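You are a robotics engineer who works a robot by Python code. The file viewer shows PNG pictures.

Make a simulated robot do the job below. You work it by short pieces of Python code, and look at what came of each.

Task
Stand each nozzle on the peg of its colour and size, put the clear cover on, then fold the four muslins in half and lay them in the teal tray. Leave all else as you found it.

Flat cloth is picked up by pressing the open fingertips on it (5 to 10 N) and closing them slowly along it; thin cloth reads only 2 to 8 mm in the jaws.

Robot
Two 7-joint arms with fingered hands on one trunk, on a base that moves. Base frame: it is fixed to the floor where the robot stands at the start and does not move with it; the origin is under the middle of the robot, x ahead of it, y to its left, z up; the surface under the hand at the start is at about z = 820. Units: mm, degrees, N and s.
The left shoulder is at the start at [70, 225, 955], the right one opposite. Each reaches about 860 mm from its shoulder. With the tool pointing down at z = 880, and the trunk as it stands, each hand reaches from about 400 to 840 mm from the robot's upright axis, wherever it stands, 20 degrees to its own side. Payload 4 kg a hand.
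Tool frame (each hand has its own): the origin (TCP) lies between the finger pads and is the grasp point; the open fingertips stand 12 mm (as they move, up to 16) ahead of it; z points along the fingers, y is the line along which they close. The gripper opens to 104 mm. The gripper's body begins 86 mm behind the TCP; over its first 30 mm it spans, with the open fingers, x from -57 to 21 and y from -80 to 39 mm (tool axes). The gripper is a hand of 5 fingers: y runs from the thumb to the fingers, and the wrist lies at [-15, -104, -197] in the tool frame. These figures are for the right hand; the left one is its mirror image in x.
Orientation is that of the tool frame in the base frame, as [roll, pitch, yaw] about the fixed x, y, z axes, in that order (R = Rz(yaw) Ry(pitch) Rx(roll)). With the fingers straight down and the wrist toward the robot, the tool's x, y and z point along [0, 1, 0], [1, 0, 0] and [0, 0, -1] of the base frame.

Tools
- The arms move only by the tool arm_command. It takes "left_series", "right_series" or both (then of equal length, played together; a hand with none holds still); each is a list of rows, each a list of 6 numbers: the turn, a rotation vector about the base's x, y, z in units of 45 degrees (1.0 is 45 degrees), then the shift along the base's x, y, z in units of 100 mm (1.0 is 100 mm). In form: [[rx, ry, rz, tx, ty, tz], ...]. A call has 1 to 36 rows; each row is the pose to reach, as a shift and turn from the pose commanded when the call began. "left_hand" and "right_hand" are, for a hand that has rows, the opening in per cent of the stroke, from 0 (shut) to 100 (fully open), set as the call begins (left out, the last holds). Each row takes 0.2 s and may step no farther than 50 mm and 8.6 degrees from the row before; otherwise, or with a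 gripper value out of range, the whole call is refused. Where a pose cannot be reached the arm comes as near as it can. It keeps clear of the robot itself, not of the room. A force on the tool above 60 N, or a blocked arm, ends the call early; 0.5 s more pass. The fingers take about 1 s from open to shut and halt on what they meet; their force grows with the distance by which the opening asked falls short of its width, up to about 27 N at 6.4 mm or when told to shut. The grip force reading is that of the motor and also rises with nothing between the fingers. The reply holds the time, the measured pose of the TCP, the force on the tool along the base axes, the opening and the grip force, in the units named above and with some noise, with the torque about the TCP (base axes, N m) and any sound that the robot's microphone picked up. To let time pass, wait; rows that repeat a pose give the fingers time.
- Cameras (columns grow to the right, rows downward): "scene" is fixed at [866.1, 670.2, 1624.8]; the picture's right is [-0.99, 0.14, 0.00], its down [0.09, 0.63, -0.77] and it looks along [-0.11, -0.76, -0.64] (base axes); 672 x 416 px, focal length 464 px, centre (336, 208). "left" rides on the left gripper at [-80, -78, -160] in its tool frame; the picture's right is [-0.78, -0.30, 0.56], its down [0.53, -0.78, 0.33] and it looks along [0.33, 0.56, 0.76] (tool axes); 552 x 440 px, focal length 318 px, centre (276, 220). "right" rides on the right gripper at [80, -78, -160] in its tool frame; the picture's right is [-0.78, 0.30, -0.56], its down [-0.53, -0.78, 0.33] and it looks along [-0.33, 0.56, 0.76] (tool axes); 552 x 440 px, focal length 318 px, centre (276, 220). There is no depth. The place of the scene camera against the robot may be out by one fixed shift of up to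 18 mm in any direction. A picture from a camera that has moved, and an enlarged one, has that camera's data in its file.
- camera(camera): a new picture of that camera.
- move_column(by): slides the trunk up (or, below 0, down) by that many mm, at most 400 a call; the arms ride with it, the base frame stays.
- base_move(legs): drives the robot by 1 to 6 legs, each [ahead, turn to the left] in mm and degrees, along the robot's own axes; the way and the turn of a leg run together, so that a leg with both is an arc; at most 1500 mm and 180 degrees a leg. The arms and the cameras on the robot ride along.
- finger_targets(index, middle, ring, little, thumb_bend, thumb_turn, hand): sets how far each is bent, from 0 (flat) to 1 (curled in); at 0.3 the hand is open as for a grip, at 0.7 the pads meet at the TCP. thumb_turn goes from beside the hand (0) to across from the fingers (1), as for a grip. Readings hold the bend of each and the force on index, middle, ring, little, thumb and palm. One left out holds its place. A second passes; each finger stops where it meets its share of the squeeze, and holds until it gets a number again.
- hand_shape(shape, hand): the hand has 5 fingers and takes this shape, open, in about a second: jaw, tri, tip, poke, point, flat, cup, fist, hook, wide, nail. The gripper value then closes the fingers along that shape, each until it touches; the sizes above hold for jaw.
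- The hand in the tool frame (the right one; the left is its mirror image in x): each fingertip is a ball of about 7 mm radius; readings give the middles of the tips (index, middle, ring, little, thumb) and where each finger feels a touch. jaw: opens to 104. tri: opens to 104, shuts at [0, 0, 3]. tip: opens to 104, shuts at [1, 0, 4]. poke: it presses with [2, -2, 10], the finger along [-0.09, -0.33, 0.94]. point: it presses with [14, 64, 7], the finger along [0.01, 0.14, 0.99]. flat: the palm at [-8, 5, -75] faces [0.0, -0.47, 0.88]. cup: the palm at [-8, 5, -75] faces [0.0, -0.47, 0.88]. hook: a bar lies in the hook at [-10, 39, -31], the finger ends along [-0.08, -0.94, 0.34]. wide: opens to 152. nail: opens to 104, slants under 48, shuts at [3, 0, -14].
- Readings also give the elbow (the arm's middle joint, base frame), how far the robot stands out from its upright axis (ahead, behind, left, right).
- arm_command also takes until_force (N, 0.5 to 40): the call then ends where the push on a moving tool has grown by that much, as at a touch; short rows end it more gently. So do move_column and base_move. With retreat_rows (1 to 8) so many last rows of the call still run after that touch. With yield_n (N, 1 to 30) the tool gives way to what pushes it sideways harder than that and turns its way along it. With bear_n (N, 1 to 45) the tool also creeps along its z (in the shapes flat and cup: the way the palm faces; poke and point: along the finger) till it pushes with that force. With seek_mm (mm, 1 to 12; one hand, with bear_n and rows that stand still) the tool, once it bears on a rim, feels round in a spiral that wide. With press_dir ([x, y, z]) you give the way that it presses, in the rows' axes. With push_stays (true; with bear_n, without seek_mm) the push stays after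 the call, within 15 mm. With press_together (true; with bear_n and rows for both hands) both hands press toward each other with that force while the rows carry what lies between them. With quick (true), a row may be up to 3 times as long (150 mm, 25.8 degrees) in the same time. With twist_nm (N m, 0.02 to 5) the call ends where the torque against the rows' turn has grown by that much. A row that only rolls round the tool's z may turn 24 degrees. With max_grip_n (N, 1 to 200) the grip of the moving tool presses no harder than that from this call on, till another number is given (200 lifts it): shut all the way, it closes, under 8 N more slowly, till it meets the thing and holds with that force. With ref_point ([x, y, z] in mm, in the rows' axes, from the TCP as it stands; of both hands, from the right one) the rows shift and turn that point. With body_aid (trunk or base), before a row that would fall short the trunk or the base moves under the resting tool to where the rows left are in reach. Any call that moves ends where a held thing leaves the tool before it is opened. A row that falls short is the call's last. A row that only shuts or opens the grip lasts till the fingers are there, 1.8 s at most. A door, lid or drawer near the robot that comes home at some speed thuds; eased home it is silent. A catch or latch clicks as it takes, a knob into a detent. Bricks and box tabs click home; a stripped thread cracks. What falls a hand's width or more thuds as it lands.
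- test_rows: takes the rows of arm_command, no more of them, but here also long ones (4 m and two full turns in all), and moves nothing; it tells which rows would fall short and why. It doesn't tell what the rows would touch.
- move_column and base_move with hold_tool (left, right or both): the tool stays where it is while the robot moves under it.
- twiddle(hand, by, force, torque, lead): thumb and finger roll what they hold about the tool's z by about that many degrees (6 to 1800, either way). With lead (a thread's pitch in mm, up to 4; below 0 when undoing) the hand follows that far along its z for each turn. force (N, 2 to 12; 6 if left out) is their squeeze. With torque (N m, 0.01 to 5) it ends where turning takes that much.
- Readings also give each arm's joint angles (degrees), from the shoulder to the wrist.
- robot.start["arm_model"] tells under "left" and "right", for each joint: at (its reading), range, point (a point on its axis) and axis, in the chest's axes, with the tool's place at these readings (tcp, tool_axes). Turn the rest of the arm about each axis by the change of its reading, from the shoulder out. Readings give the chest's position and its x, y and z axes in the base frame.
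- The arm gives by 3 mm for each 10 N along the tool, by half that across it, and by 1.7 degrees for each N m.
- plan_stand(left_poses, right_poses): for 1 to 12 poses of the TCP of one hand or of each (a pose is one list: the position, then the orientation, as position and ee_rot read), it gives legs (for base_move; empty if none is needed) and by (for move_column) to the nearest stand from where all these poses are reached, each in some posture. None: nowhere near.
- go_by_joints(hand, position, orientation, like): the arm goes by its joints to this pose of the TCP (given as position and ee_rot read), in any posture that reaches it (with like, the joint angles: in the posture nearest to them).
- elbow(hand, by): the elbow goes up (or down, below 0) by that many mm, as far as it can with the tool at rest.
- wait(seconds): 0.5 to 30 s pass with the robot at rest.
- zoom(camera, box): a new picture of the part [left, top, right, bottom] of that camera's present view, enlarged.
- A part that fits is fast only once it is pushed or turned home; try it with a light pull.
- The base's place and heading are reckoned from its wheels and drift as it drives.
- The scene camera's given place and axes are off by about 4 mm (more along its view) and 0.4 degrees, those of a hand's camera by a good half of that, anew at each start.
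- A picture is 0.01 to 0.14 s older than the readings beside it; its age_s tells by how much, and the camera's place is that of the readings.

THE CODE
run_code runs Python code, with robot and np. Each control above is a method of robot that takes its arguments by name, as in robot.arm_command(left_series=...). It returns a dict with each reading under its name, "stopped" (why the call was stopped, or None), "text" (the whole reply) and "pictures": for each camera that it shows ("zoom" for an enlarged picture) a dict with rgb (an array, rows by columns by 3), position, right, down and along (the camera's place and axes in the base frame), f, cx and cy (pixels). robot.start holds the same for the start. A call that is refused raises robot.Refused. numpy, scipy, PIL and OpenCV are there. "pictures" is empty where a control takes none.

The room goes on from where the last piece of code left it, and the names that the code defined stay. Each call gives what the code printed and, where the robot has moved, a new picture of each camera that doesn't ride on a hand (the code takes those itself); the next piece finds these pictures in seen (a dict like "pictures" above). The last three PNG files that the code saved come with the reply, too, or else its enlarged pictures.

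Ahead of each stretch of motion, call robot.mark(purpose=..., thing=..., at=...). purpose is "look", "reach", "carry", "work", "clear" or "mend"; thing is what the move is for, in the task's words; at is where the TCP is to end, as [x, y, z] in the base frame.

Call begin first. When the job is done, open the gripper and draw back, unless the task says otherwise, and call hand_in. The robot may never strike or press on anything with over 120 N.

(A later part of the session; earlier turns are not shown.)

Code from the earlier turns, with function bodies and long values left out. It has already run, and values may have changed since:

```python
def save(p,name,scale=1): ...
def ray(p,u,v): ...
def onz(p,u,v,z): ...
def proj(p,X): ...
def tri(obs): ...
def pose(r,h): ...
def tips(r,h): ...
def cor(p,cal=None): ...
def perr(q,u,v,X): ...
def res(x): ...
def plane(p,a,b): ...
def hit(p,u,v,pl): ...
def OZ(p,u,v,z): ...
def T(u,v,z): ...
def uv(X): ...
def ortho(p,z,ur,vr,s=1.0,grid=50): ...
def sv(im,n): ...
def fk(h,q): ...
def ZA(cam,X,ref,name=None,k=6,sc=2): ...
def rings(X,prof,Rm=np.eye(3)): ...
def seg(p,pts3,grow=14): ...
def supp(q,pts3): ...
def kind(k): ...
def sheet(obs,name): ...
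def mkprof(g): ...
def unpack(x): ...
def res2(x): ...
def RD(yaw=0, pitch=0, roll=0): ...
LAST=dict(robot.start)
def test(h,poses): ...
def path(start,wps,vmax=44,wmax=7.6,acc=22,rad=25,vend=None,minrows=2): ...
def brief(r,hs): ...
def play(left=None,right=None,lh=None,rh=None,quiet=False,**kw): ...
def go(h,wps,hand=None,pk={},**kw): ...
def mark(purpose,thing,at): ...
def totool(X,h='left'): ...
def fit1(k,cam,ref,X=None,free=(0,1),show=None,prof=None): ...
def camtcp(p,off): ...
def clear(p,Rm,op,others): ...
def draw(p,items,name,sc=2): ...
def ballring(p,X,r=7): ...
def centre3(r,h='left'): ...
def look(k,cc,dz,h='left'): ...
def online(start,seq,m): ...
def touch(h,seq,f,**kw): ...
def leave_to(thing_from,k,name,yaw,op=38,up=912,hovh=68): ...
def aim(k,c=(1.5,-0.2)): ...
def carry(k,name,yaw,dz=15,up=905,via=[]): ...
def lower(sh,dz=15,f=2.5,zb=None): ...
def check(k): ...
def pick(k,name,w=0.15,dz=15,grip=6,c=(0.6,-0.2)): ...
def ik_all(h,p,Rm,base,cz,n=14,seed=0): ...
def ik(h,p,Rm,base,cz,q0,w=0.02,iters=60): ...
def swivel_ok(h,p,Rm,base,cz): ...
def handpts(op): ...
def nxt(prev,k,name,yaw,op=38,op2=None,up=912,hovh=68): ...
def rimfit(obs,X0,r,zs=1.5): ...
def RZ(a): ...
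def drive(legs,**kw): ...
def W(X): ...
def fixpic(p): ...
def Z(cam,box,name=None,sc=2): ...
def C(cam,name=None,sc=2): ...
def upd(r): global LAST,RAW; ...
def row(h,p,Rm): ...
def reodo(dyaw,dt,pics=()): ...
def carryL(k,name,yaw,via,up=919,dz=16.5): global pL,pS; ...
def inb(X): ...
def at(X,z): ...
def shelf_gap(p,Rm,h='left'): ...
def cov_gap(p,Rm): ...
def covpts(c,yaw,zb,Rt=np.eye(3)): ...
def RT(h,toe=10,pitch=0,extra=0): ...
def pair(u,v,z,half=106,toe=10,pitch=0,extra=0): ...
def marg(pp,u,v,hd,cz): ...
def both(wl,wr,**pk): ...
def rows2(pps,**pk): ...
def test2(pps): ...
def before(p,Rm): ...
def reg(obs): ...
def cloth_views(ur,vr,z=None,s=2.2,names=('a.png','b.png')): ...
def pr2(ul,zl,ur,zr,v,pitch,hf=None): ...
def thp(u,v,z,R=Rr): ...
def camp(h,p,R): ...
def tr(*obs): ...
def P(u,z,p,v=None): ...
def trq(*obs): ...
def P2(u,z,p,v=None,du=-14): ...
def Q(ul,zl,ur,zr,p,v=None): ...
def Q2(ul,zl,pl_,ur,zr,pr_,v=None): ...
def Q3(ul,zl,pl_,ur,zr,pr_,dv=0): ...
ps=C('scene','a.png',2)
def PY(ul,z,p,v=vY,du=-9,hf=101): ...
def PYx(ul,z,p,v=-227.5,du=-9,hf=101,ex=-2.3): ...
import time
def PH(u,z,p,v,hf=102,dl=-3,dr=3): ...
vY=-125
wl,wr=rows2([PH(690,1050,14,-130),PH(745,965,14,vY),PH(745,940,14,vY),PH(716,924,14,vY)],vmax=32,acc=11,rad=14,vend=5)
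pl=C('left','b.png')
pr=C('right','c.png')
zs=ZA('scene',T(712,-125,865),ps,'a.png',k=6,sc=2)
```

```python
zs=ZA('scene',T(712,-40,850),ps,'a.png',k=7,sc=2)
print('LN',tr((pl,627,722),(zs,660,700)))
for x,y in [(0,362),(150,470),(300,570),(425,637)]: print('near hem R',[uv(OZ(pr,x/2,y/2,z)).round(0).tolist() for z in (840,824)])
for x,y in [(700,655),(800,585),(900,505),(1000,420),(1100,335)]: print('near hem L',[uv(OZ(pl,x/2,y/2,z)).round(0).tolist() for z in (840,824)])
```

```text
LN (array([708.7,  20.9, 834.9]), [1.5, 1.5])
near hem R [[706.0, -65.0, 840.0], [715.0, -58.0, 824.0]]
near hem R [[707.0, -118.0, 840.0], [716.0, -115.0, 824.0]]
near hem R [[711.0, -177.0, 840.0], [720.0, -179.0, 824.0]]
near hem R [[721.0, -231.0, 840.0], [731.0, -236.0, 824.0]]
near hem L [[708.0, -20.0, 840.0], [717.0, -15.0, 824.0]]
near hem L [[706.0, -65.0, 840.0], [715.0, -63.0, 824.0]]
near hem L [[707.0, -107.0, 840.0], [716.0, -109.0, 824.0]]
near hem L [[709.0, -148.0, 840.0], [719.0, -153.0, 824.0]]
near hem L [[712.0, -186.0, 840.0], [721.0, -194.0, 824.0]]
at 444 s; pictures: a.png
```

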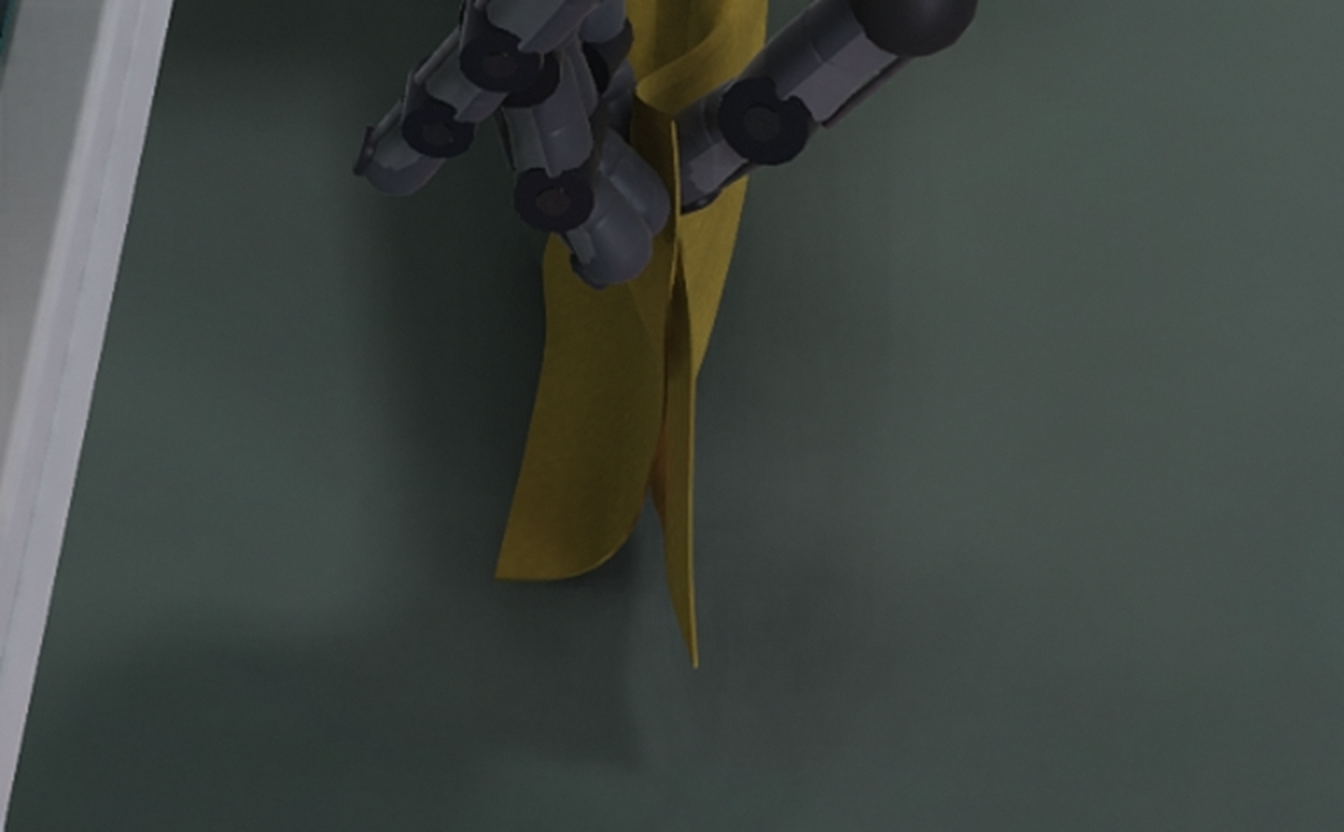

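```python
wl,wr=rows2([pr2(714,929,728,941,vY,14,101.5),pr2(718,922,752,927,vY,14,100),pr2(719,903,754,905,vY,13,100)],vmax=16,acc=9,rad=6,vend=5)
print([uv(q[0]).round(0).tolist() for q in wr])
mark('mend','yellow muslin (skewed fold)',wr[-1][0])
play(left=wl,right=wr)
time.sleep(0.3)
pl=C('left','b.png');pr=C('right','c.png');zs=ZA('scene',T(722,-80,850),ps,'a.png',k=6,sc=2)
```

```text
[[722.0, -227.0, 930.0], [730.0, -226.0, 939.0], [743.0, -226.0, 932.0], [753.0, -225.0, 921.0], [754.0, -225.0, 910.0], [754.0, -225.0, 905.0]]
!! off by right [-1.5  1.2 -2.3]
left t 445.5 stop: None pos [ 691.5 -195.   901.7] uv [718.1 -23.7] rot [167.2, -2.1, 66.3] F [0.7, -0.2, -0.9] open 5.8 ff [0.0, 0.0, 0.0, 0.0, 0.0, 0.1] chest z 1269.5
right t 445.5 stop: None pos [ 676.6 -397.9  902.7] uv [ 752.2 -224.2] rot [167.2, 2.4, 85.9] F [0.4, 0.2, 0.2] open 0.2 ff [0.0, 0.0, 0.0, 0.1, 0.0, 0.0] chest z 1269.5
at 447 s; pictures: scene, b.png, c.png, a.png
```

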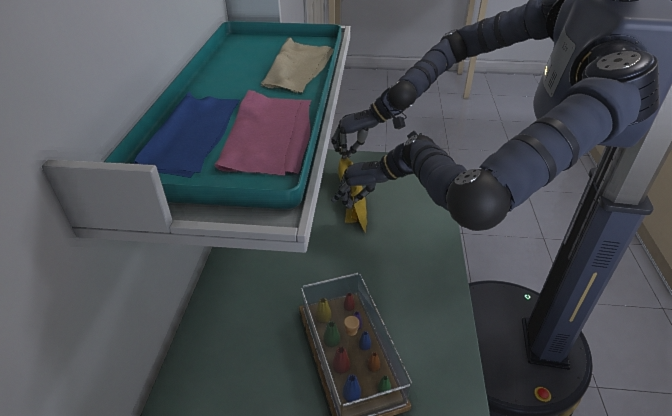

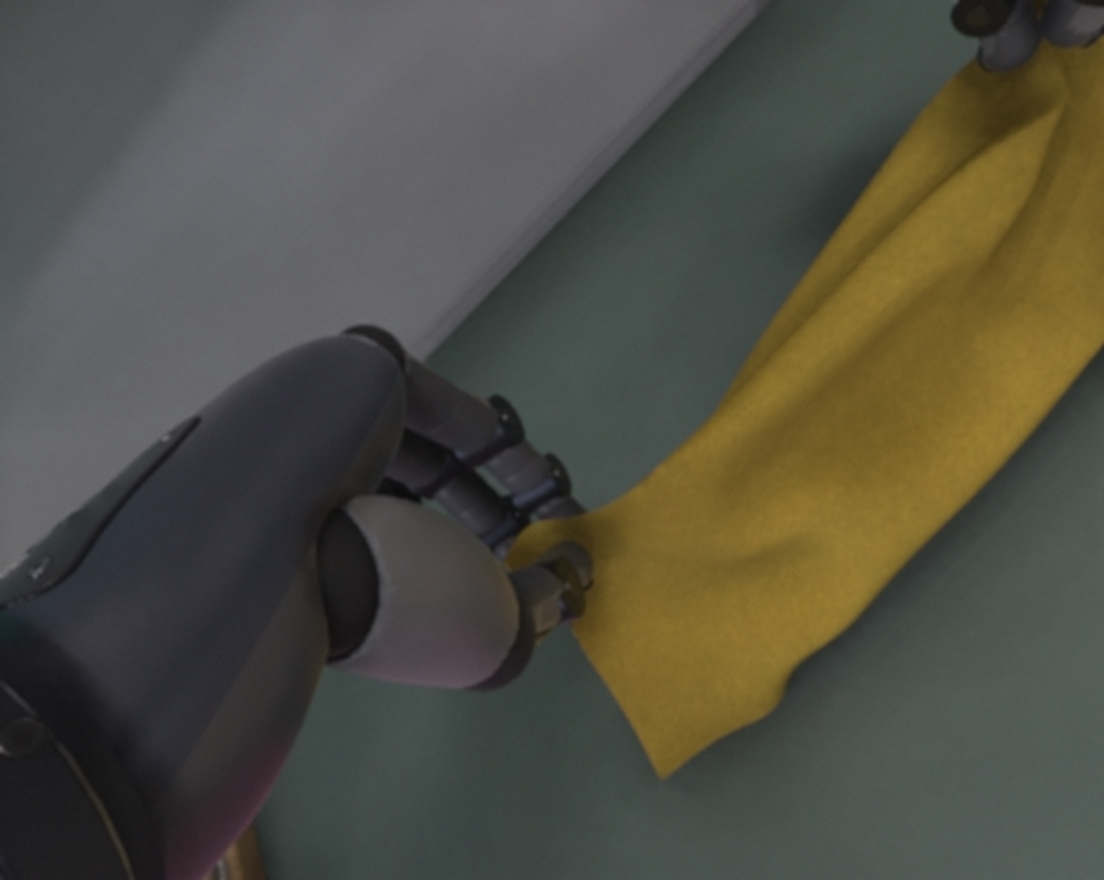

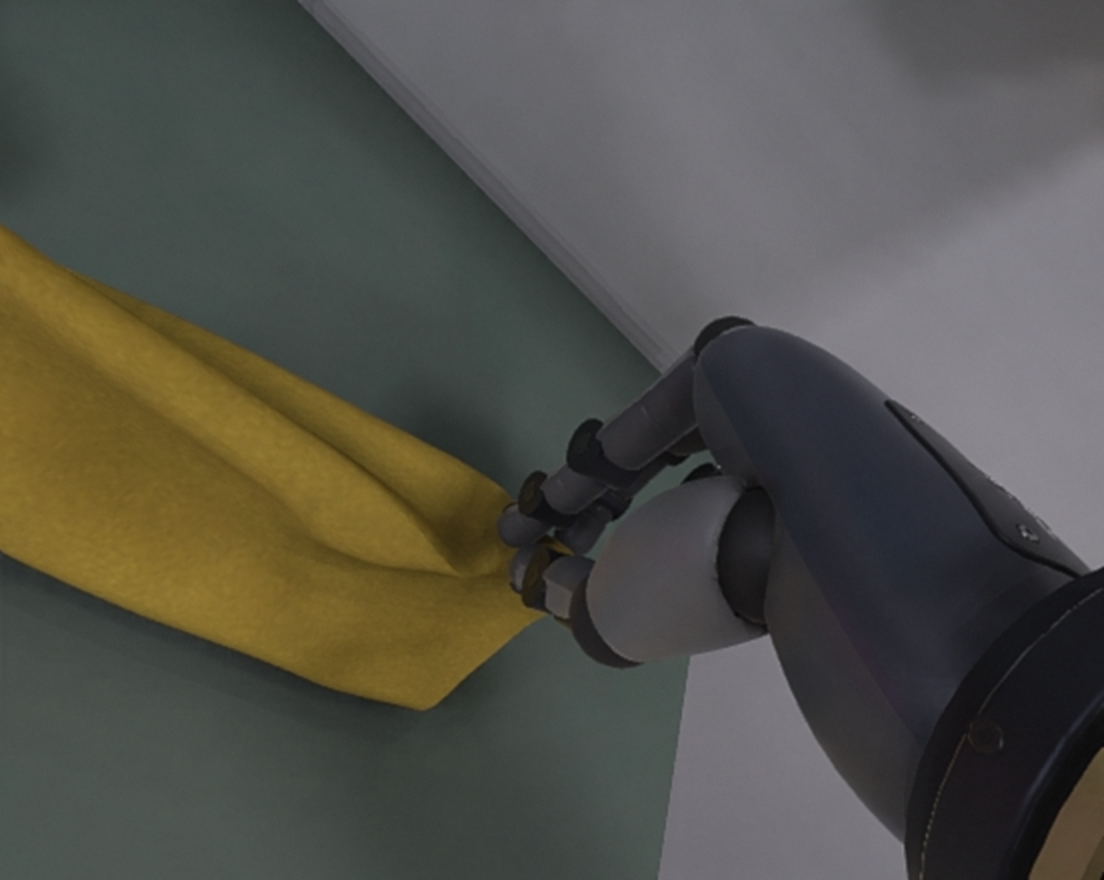

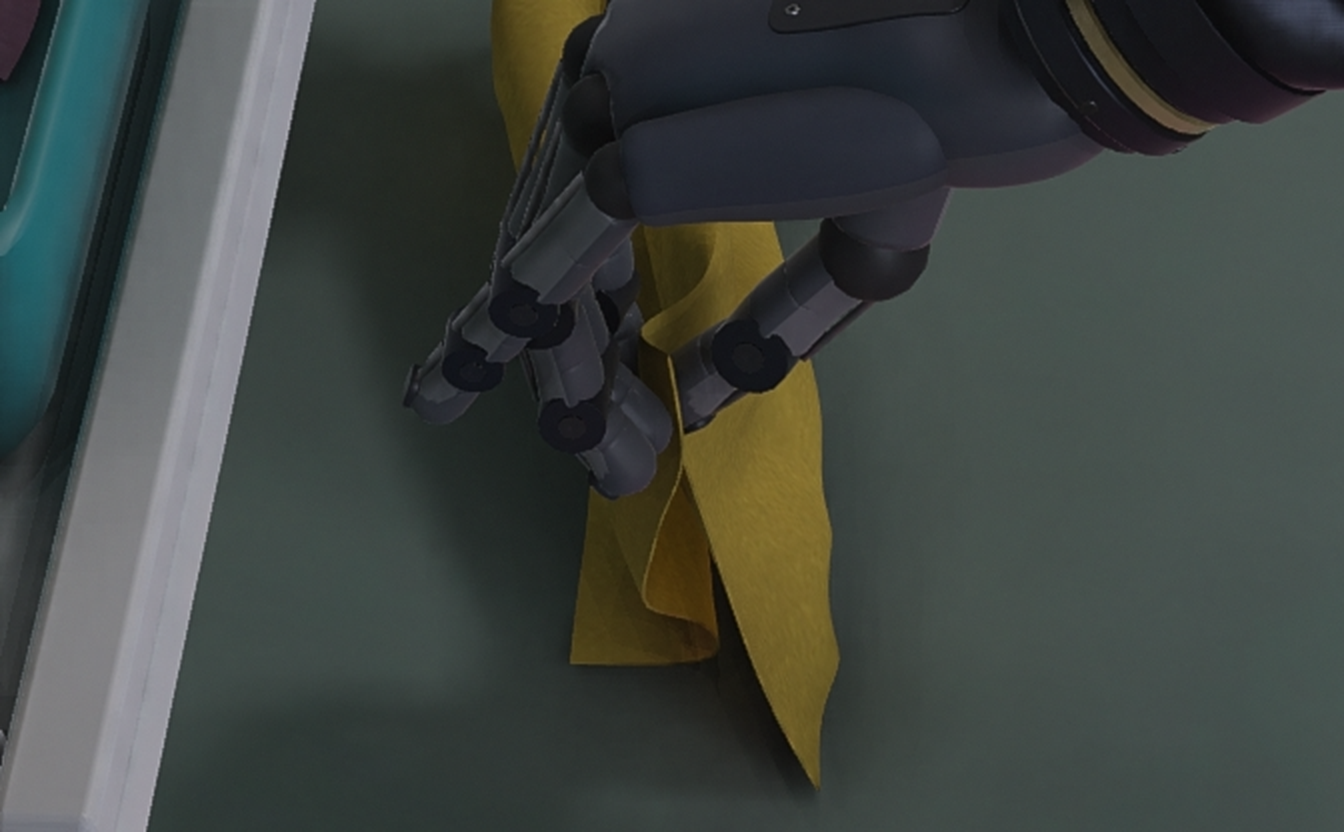

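```python
wl,wr=rows2([pr2(719,918,756,935,vY,14,100),pr2(724,924,772,949,vY,14,99),pr2(730,915,790,932,vY,14,97.5)],vmax=18,acc=10,rad=8,vend=5)
print(len(wr),min(shelf_gap(*q,'right') for q in wr))
mark('mend','yellow muslin (skewed fold)',wr[-1][0])
play(left=wl,right=wr)
time.sleep(0.3)
pl=C('left','b.png');pr=C('right','c.png');zs=ZA('scene',T(722,-80,850),ps,'a.png',k=6,sc=2)
```

```text
6 91.14825182340235
!! off by left [-0.3  1.1 -3. ]
!! off by right [ 1.3 -0.3 -2.7]
left t 448.3 stop: None pos [ 701.9 -200.5  912. ] uv [729.5 -26.5] rot [166.4, -2.4, 66.3] F [0.5, -0.5, 0.1] open 5.8 ff [0.0, 0.1, 0.0, 0.1, 0.0, 0.0] chest z 1270.7
right t 448.3 stop: None pos [ 715.  -405.6  929.3] uv [ 791.3 -222.5] rot [166.4, 2.5, 86.0] F [-0.4, 0.7, 0.1] open 0.0 ff [0.0, 0.0, 0.0, 0.0, 0.0, 0.0] chest z 1270.7
at 449 s; pictures: scene, b.png, c.png, a.png
```

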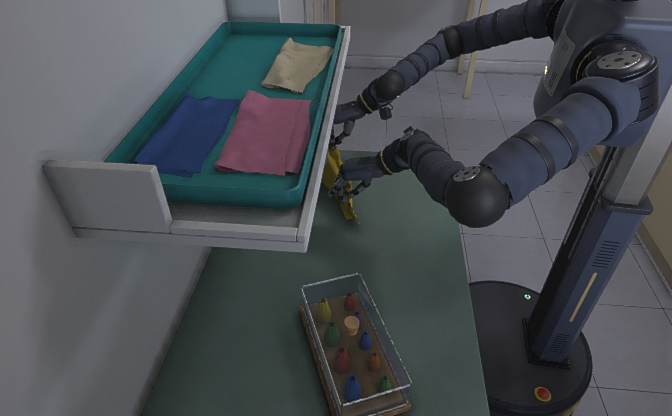

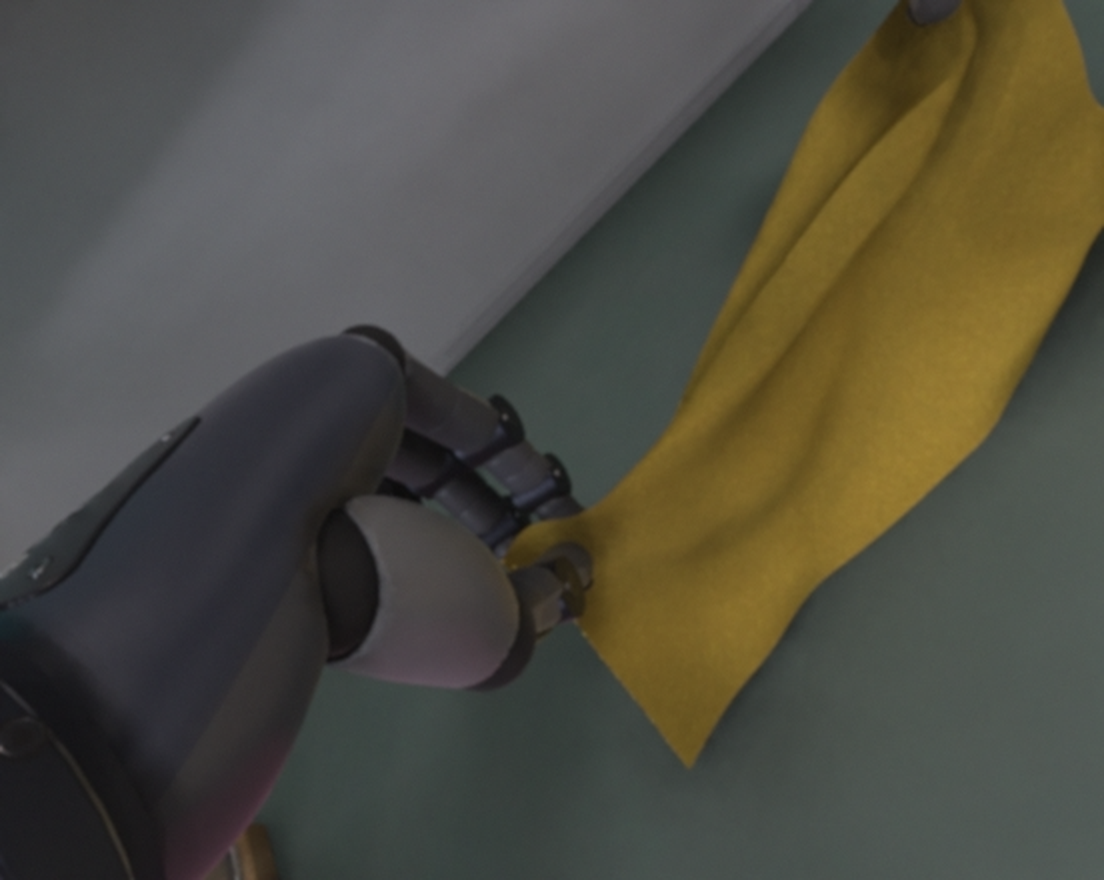

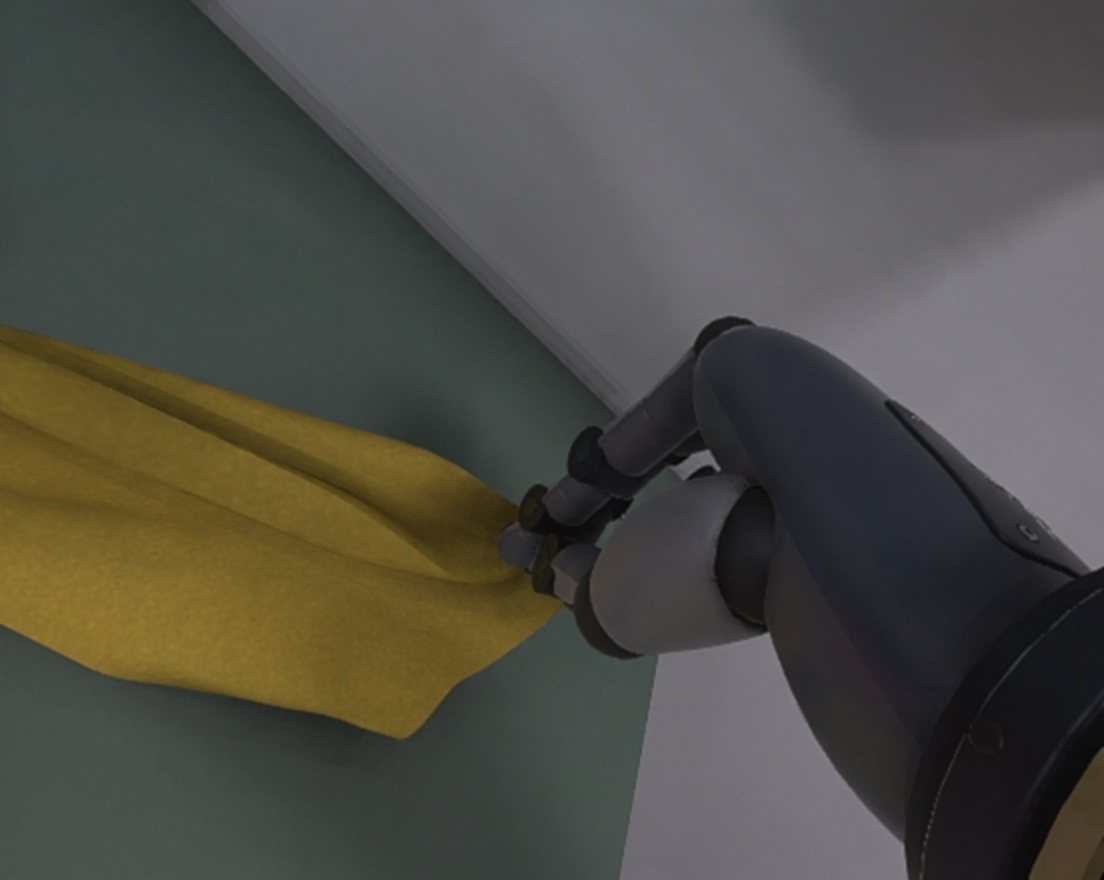

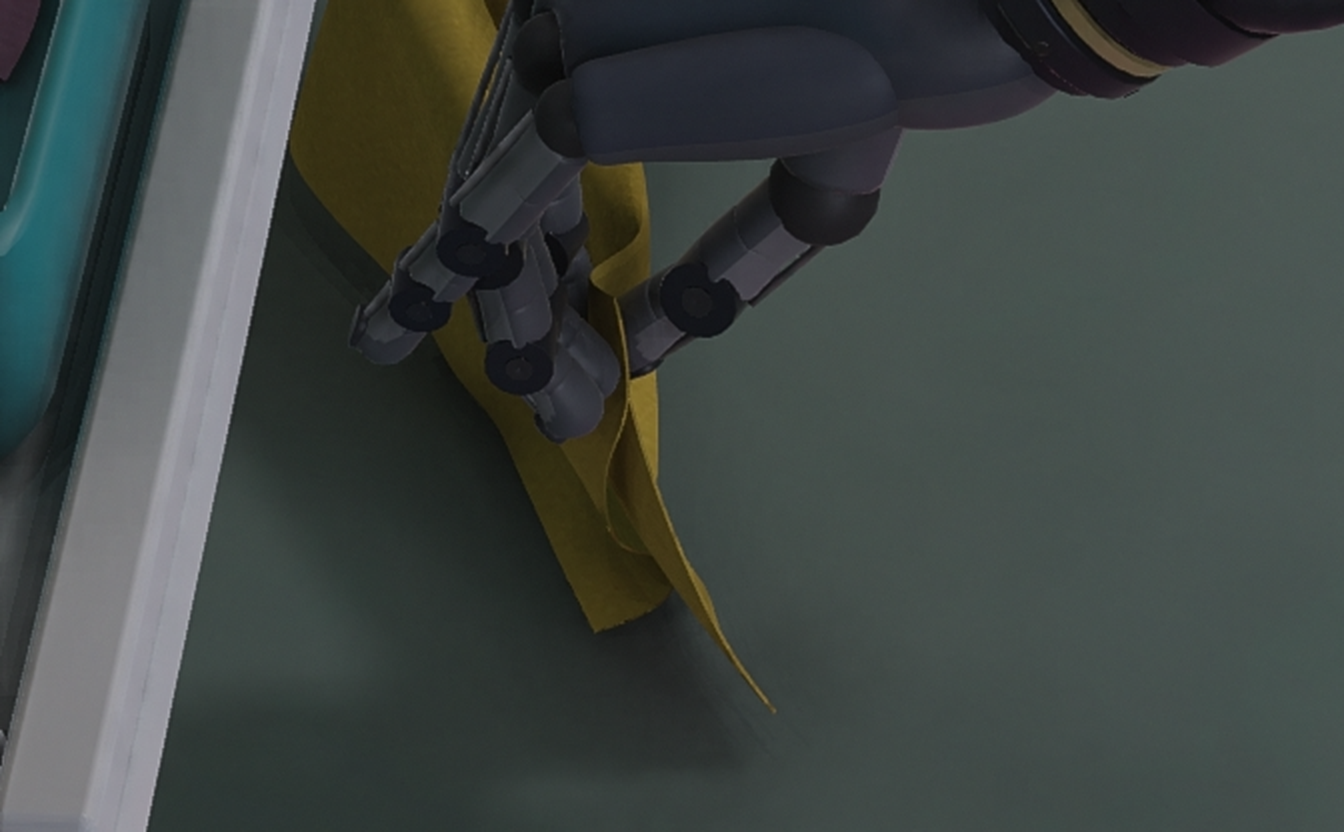

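```python
print('kink',tr((pl,990,432),(pr,110,675)))
print('side kink',tr((pl,1092,95),(pr,455,688)))
for z in (824,835): print(uv(OZ(pr,403/2,740/2,z)).round(0),uv(OZ(pl,690/2,768/2,z)).round(0))
z1=Z('right',[40,270,300,400],'a.png',2);z2=Z('left',[400,20,552,260],'b.png',2)
print(uv(tips(LAST,'right')).round(0).tolist(),LAST['right_grip_force'],LAST['right_bend'])
```

```text
kink (array([ 732.1, -152.2,  820.9]), [0.3, 0.3])
side kink (array([ 768.5, -237.4,  874.2]), [0.9, 0.9])
[ 766. -249.  824.] [699.   1. 824.]
[ 762. -245.  835.] [694.  -4. 835.]
[[788.0, -216.0, 927.0], [805.0, -232.0, 929.0], [796.0, -249.0, 930.0], [798.0, -265.0, 944.0], [792.0, -225.0, 929.0]] 16.1 [0.72, 0.67, 0.72, 0.72, 0.72, 1.0]
at 451 s; pictures: a.png, b.png
```

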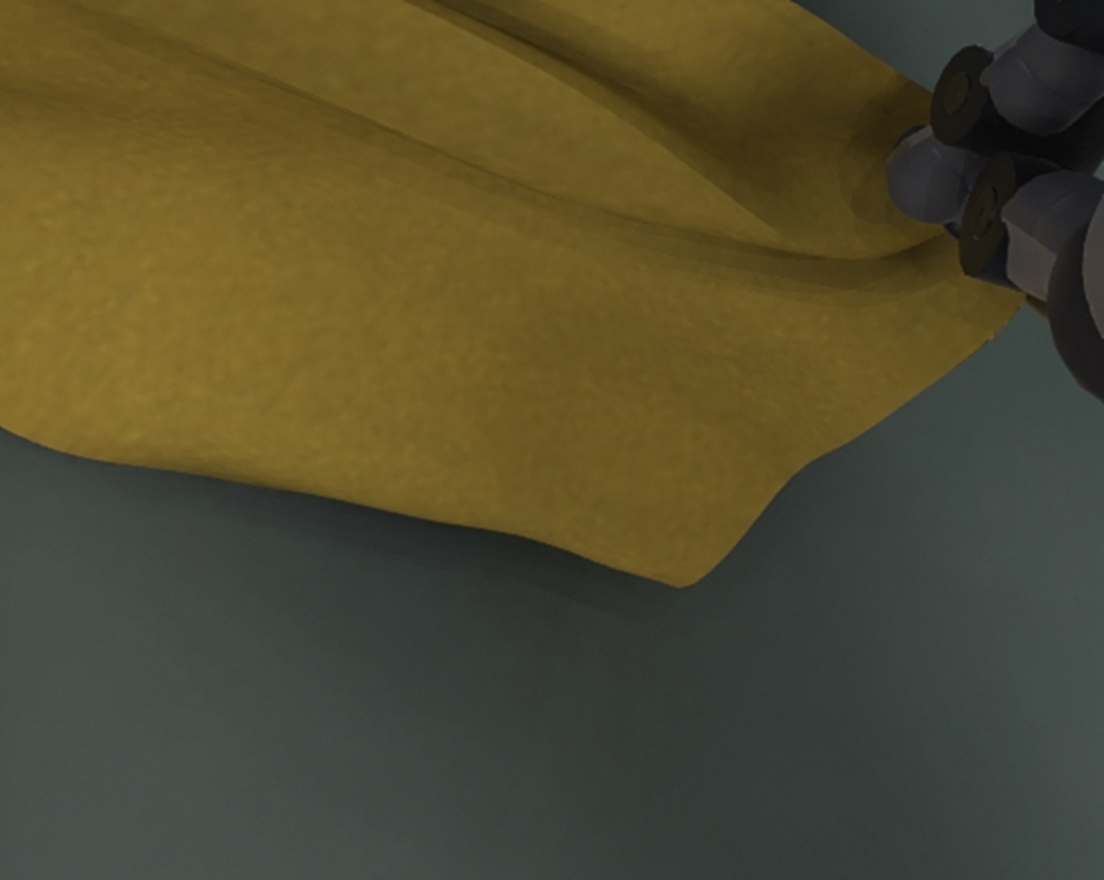

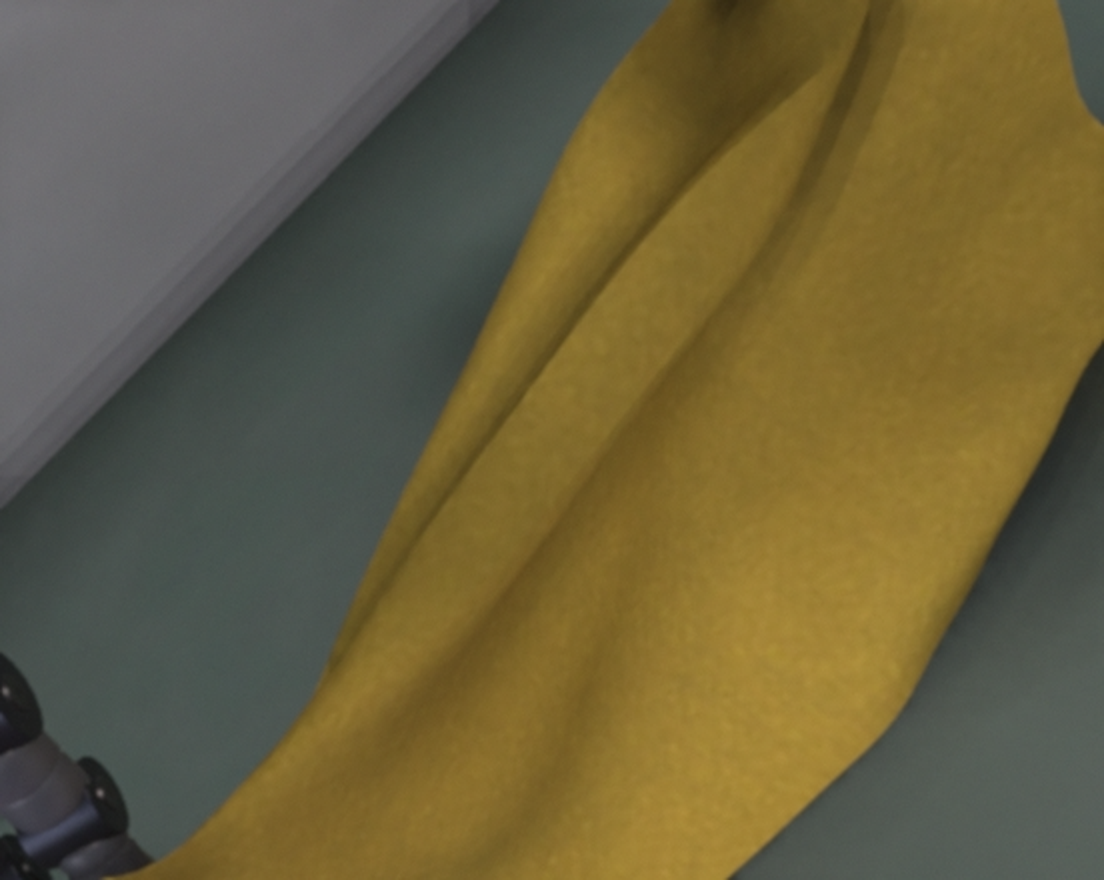

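```python
wl,wr=rows2([pr2(732,922,798,968,vY,14,95),pr2(735,916,822,950,vY,14,91)],vmax=20,acc=11,rad=6,vend=5)
print(len(wr),min(shelf_gap(*q,'right') for q in wr),np.linalg.norm(wl[-1][0]-wr[-1][0]))
mark('mend','yellow muslin (skewed fold)',wr[-1][0])
play(left=wl,right=wr)
time.sleep(0.3)
pl=C('left','b.png');pr=C('right','c.png');zs=ZA('scene',T(722,-80,850),ps,'a.png',k=6,sc=2)
```

```text
6 55.25494785864868 204.57028132160352
left t 452.7 stop: None pos [ 705.3 -207.3  914.1] uv [734.4 -32.3] rot [166.3, -2.4, 66.3] F [0.0, -1.0, 0.4] open 5.8 ff [0.1, 0.1, 0.0, 0.1, 0.0, 0.1] chest z 1268.8
right t 452.7 stop: None pos [ 747.  -406.   947.3] uv [ 822.5 -215.2] rot [166.4, 2.5, 86.0] F [-0.1, 0.9, 0.0] open 0.0 ff [0.0, 0.1, 0.0, 0.1, 0.0, 0.1] chest z 1268.8
at 454 s; pictures: scene, b.png, c.png, a.png
```

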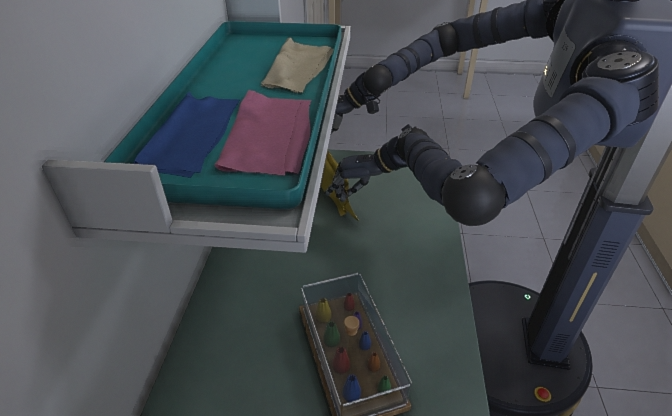

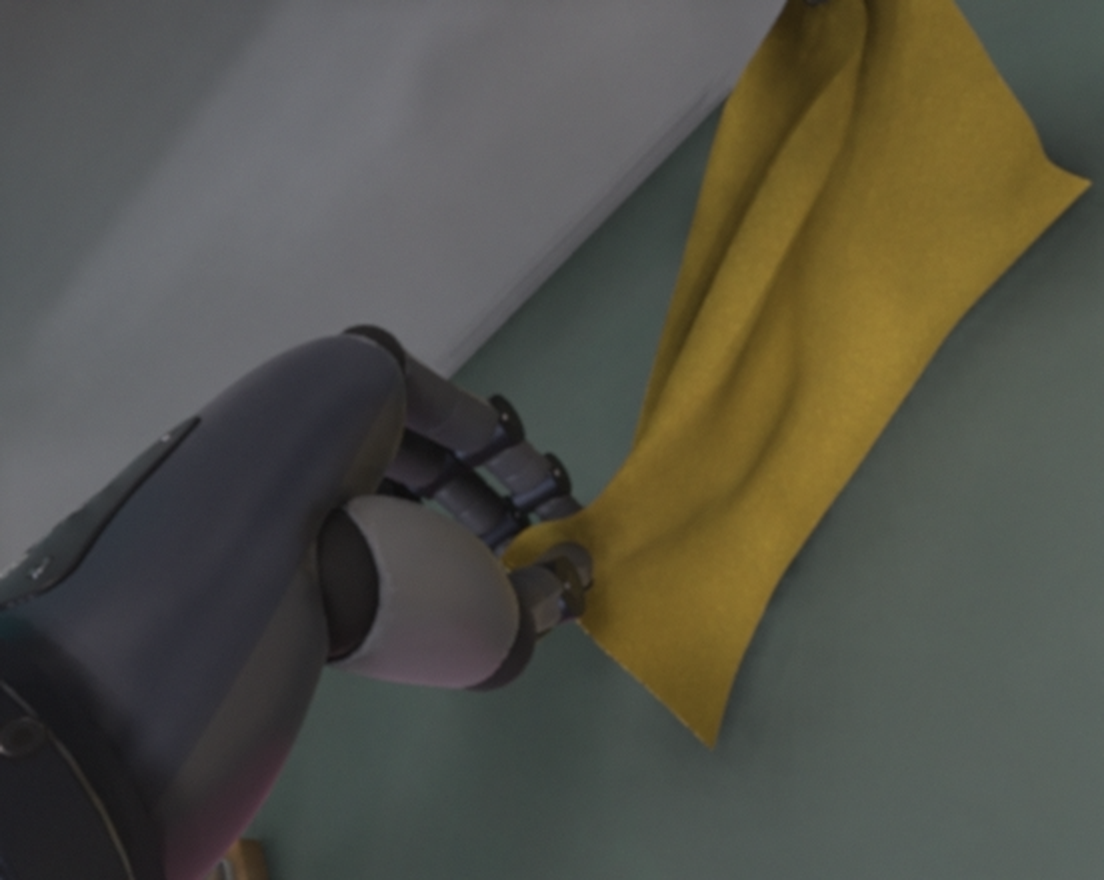

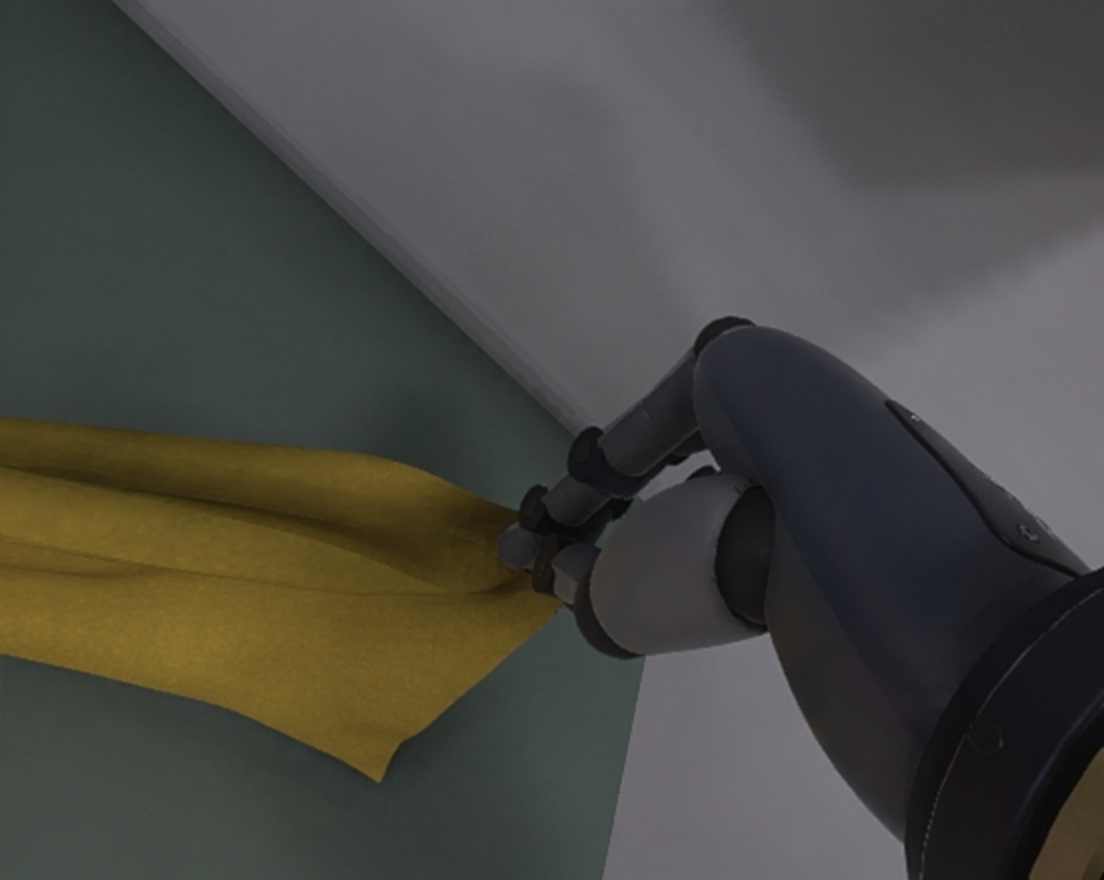

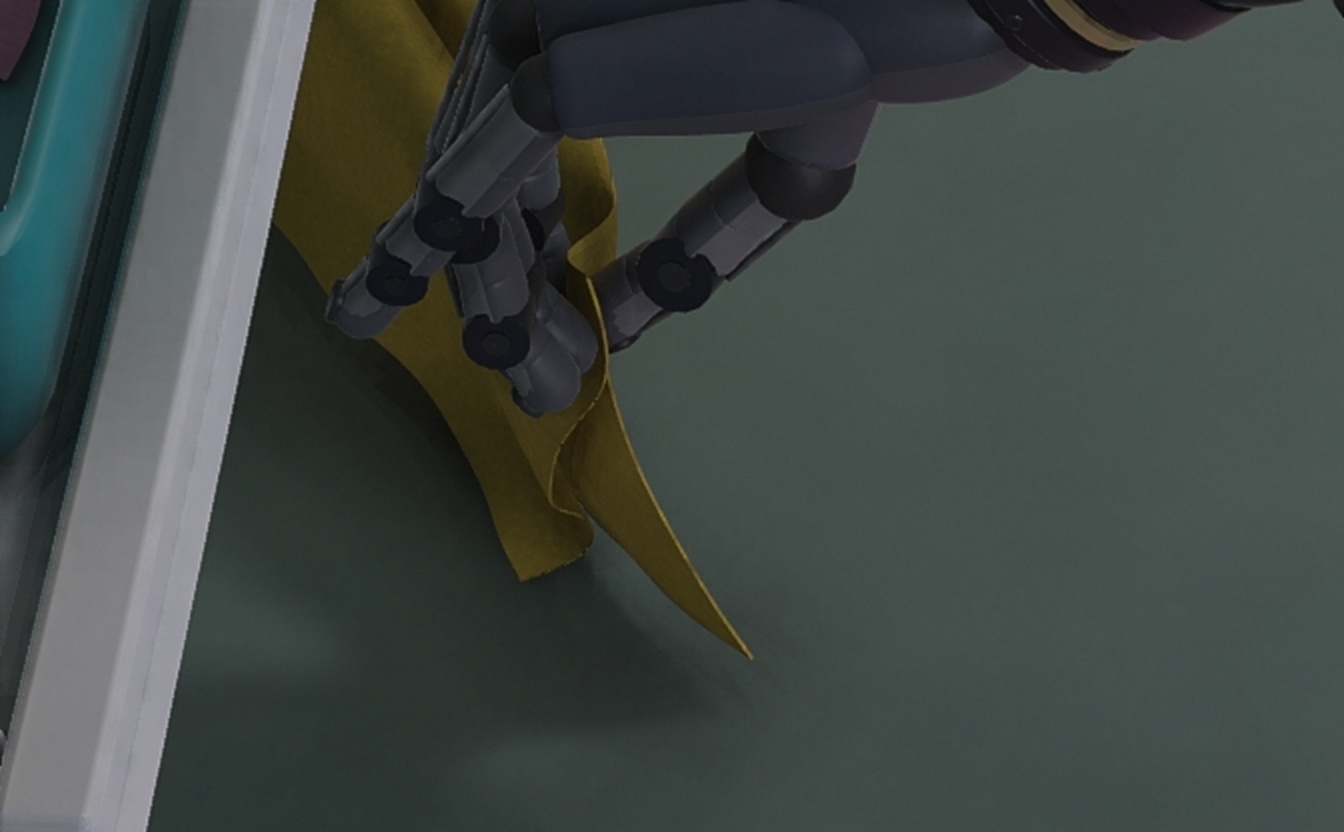

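```python
NR=tr((pl,1091,183),(pr,380,782));NL=tr((pl,713,748),(zs,752,658));print(NL,NR)
print('FL',uv(OZ(zs,521/2,580/2,824)).round(0))
print(uv(tips(LAST,'left')).round(0).tolist(),uv(tips(LAST,'right')).round(0).tolist())
```

```text
(array([701. , -21.2, 833.1]), [0.2, 0.2]) (array([ 786.5, -248.1,  828.2]), [0.5, 0.5])
FL [753. -52. 824.]
[[746.0, -40.0, 914.0], [741.0, -21.0, 912.0], [744.0, -6.0, 915.0], [780.0, 4.0, 937.0], [732.0, -34.0, 914.0]] [[820.0, -208.0, 945.0], [837.0, -225.0, 947.0], [827.0, -242.0, 948.0], [829.0, -257.0, 962.0], [823.0, -217.0, 947.0]]
at 454 s; pictures: none, as the robot has not moved
```

```python
def PL2(l,r,p,ex): return {'left':(T(*l),RT('left',10,p,ex)),'right':(T(*r),RT('right',10,p,ex))}
wps=[PL2((768,-19,880),(868,-197,898),12,10),PL2((790,-11,840),(898,-186,841),8,18)]
for p in wps: print(marg(p,176,-121,-5,1270),[round(shelf_gap(*p[h],h)) for h in p])
wl,wr=rows2(wps,vmax=24,acc=12,rad=25,vend=5)
r=robot.test_rows(left_series=[row('left',*q) for q in wl],right_series=[row('right',*q) for q in wr]);print(r['text'][:60])
if r['text'].startswith('every'):
    mark('mend','yellow muslin (skewed fold)',wr[-1][0])
    play(left=wl,right=wr)
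    cloth_views((660,960),(-300,60));pl=C('left','b.png');pr=C('right','c.png')
```

```text
42(j4)/40(j2) [137, 66]
46(j6)/27(j2) [140, 113]
every row is in reach
left fingertips at the last pose, as n
left t 455.9 stop: None pos [ 763.5 -198.3  838.3] uv [788.8  -9.6] rot [172.5, -1.4, 84.1] F [0.3, -0.2, 0.5] open 5.8 ff [0.1, 0.0, 0.0, 0.1, 0.1, 0.1] chest z 1268.3
right t 455.9 stop: None pos [ 827.1 -395.   839.1] uv [ 897.6 -185.4] rot [172.2, 1.5, 103.8] F [-0.2, 0.5, 0.3] open 0.0 ff [0.1, 0.1, 0.0, 0.1, 0.0, 0.0] chest z 1268.3
at 456 s; pictures: scene, a.png, b.png, c.png
```

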